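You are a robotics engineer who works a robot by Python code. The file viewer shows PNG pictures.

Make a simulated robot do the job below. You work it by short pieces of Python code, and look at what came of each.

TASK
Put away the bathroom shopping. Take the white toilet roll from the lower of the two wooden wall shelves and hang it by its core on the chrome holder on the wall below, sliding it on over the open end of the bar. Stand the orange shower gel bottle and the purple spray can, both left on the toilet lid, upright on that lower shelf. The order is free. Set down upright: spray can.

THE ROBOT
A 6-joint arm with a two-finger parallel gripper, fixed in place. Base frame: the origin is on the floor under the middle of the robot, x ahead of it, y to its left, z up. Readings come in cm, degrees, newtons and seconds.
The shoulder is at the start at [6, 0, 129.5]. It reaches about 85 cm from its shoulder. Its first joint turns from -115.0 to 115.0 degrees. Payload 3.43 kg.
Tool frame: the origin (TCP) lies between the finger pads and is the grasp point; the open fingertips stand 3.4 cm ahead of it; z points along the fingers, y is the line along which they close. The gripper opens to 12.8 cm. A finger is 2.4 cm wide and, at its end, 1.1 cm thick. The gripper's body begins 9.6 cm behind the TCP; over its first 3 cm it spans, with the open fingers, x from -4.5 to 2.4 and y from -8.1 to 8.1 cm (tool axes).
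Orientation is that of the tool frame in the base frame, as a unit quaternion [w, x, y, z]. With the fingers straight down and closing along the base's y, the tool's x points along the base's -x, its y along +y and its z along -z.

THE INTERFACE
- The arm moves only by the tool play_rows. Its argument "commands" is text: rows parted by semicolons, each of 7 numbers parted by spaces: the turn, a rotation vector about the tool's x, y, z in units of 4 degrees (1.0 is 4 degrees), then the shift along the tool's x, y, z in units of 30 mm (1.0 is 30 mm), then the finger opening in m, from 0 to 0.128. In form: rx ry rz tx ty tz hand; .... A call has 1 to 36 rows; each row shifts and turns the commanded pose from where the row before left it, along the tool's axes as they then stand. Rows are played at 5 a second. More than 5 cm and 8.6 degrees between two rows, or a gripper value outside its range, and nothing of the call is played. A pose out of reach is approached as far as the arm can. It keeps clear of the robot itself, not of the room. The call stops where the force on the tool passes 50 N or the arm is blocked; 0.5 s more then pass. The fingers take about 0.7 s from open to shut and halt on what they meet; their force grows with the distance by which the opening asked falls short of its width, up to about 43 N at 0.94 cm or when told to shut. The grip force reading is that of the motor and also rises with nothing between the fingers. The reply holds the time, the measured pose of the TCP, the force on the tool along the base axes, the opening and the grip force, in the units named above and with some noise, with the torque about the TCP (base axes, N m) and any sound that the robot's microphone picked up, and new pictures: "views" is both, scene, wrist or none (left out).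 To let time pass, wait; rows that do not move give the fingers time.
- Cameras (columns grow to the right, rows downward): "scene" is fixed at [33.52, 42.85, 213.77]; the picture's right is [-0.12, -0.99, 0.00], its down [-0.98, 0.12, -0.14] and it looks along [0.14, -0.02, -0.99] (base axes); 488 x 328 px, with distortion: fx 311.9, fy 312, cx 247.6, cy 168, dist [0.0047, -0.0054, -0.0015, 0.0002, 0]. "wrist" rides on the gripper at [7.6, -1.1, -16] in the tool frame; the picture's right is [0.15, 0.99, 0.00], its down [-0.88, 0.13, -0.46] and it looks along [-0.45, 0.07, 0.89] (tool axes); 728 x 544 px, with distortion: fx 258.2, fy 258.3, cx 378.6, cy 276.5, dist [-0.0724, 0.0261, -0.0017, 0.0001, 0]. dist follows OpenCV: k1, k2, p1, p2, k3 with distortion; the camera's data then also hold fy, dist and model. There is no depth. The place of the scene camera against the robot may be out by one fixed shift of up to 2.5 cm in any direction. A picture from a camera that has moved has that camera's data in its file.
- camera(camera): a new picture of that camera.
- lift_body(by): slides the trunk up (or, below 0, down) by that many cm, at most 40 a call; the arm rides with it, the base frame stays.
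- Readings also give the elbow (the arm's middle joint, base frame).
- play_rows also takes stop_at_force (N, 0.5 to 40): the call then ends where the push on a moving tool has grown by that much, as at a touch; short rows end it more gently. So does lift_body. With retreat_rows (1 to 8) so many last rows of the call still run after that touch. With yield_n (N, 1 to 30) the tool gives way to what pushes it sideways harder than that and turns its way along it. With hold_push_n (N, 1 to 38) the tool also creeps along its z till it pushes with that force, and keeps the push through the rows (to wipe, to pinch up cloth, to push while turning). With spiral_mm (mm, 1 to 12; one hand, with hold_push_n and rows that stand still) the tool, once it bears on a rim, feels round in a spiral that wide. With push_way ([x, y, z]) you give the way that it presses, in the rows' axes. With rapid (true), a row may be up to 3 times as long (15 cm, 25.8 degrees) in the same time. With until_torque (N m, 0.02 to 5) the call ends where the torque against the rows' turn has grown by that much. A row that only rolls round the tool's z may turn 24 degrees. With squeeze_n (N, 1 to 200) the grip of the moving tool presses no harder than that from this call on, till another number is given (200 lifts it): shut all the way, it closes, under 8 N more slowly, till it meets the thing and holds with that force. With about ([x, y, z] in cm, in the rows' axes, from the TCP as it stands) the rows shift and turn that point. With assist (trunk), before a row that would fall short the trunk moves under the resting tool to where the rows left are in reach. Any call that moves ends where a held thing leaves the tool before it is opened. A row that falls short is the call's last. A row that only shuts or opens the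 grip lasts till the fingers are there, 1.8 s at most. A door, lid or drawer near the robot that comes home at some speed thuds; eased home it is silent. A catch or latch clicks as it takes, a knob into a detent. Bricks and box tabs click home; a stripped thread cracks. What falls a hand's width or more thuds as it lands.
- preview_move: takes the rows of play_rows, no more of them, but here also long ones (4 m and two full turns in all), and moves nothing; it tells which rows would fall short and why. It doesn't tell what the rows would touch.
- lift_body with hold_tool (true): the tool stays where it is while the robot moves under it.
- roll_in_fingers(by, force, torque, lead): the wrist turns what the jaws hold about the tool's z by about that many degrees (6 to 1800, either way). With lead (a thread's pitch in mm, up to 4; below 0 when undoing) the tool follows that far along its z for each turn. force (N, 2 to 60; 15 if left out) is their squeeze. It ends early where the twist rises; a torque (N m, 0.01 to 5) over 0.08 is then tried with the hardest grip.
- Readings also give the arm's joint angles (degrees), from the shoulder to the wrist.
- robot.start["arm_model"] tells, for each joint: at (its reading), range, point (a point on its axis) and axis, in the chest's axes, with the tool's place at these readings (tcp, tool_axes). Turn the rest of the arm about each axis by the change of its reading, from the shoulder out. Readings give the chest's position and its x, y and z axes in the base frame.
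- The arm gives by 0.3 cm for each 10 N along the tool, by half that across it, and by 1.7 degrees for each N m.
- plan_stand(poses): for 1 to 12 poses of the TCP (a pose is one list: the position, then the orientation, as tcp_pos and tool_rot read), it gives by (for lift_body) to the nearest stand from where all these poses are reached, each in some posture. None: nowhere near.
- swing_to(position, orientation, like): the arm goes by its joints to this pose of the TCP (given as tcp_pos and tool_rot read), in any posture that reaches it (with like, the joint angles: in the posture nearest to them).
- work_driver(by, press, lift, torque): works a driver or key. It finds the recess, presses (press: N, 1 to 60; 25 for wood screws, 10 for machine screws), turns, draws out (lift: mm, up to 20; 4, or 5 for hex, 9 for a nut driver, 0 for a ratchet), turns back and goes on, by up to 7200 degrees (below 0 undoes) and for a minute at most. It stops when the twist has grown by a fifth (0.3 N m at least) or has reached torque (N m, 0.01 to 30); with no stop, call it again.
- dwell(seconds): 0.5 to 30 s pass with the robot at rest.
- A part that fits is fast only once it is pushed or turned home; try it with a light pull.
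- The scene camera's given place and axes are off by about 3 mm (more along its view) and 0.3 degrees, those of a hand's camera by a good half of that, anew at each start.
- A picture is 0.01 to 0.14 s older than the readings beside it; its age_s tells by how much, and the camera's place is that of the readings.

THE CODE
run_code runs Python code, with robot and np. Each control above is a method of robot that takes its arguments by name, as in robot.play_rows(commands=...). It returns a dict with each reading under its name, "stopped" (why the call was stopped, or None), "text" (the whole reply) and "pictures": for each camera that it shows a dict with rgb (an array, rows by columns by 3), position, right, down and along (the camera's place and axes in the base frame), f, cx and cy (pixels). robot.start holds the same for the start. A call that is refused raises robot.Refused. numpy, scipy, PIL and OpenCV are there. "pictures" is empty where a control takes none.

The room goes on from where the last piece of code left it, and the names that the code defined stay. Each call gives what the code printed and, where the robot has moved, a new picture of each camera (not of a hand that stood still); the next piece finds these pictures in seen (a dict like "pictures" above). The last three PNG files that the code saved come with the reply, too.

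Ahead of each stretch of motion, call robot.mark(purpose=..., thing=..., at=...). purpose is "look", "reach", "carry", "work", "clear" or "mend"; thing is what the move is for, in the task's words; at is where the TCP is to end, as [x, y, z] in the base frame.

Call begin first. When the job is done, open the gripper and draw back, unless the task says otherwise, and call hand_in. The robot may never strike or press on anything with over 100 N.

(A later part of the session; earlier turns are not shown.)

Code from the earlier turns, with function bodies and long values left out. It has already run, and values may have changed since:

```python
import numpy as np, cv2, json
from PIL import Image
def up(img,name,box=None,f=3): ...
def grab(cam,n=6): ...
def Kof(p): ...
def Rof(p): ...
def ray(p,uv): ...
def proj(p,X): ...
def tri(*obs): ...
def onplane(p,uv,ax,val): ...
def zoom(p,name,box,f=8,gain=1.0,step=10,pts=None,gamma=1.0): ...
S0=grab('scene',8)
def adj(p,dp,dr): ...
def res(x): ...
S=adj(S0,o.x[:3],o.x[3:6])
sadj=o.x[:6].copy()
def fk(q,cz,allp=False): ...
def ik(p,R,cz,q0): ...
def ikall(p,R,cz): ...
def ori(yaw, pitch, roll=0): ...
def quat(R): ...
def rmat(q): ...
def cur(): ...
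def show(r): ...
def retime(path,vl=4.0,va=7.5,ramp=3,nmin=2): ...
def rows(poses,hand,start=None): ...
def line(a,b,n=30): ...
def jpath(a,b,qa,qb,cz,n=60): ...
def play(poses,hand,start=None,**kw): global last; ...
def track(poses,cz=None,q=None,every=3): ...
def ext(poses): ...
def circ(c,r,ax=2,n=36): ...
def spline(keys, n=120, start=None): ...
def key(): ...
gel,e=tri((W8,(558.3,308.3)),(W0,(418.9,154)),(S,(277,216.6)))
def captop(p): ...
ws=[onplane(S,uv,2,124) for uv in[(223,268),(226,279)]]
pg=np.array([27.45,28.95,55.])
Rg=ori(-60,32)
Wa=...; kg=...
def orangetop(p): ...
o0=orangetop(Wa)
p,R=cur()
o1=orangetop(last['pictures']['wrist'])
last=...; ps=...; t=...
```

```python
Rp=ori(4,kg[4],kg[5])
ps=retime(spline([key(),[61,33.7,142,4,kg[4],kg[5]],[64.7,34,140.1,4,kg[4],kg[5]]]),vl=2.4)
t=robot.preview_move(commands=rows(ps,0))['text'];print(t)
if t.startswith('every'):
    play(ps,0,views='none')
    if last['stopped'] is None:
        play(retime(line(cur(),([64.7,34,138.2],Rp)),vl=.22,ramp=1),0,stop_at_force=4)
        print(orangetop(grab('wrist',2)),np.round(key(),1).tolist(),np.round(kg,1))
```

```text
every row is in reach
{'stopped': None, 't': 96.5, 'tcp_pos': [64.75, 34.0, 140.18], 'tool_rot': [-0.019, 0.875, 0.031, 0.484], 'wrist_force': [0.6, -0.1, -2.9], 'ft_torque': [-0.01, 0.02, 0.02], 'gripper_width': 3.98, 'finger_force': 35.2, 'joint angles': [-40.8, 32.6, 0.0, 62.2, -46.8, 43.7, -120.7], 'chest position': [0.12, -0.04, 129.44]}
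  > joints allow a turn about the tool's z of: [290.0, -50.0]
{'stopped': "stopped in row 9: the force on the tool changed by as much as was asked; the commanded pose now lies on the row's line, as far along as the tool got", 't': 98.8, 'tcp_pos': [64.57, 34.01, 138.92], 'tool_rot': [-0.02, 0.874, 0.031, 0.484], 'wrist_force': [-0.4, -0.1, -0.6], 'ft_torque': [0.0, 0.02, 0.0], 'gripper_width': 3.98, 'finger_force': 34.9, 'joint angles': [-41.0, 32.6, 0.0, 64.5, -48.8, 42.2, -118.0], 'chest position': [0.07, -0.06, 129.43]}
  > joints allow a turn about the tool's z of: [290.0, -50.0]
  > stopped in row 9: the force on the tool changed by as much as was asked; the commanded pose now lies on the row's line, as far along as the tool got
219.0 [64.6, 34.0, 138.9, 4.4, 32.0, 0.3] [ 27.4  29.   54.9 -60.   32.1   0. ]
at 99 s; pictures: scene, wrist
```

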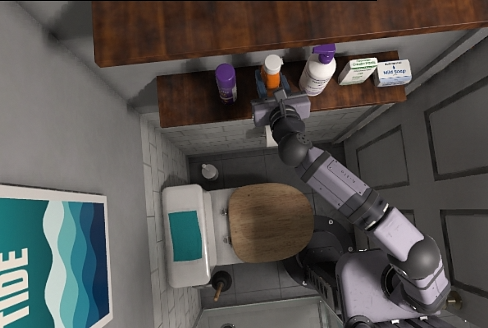

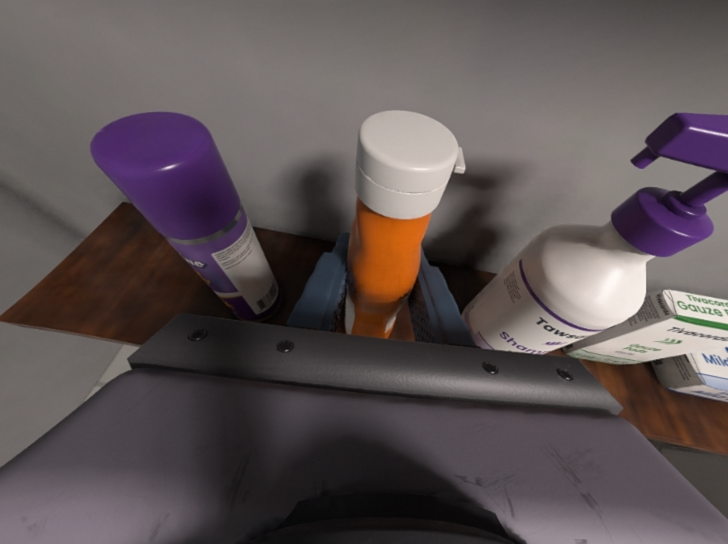

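```python
p,R=cur();k0=key()
d=np.array([np.cos(np.radians(k0[3])),np.sin(np.radians(k0[3])),0])
p2=p-d*19+[0,0,3]
psA=[(p,R)]*3+retime(line((p,R),(p2,R)),vl=2.8)
robot.mark(purpose='clear',thing='orange shower gel bottle',at=p2.round(1).tolist())
play(psA,[.048,.062]+[.08]*(len(psA)-2))
Sf=adj(grab('scene'),sadj[:3],sadj[3:])
Image.fromarray(np.vstack([S0['rgb'][30:160,150:420],Sf['rgb'][30:160,150:420]])).resize((1080,1040),Image.BICUBIC).save('a.png')
```

```text
{'stopped': None, 't': 102.5, 'tcp_pos': [45.64, 32.58, 142.0], 'tool_rot': [-0.019, 0.874, 0.031, 0.485], 'wrist_force': [0.3, -0.4, 0.9], 'ft_torque': [-0.01, 0.05, -0.01], 'gripper_width': 7.99, 'finger_force': 0.0, 'joint angles': [-59.2, 4.4, 0.0, 98.5, -59.4, 53.6, -97.6], 'chest position': [0.07, -0.07, 129.44]}
  > joints allow a turn about the tool's z of: [270.0, -70.0]
at 103 s; pictures: scene, wrist, a.png
```

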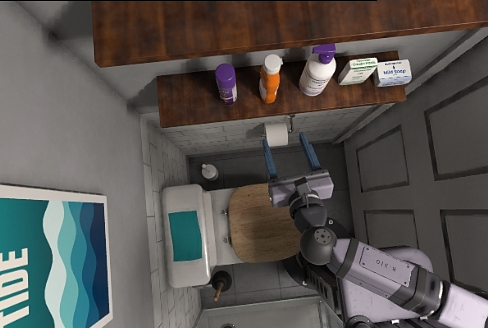

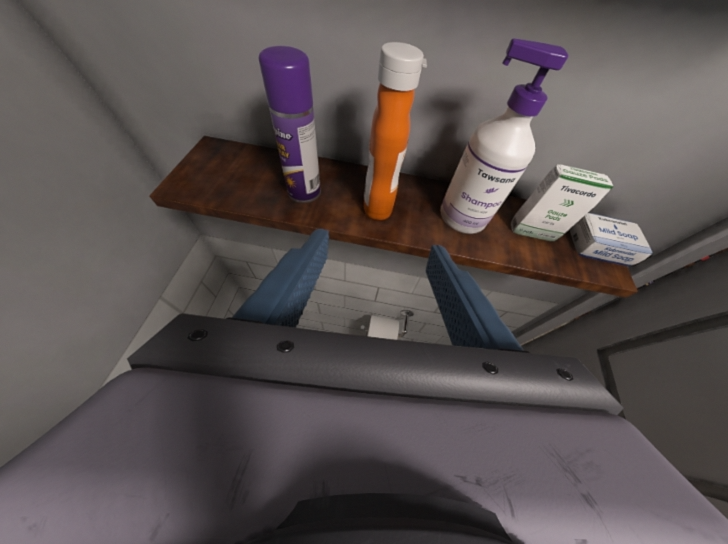

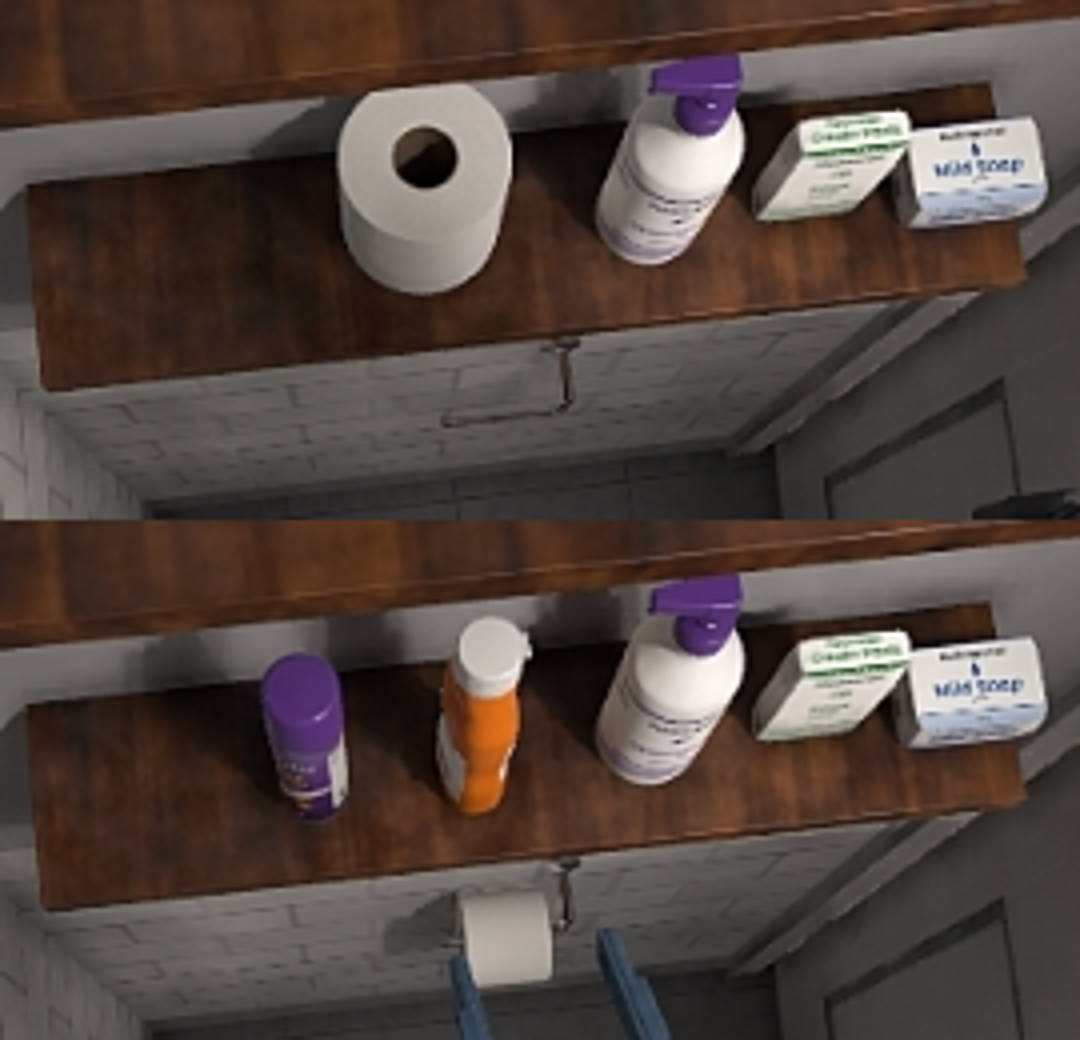

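Request:
hand_in()

```text
Handed in.
```

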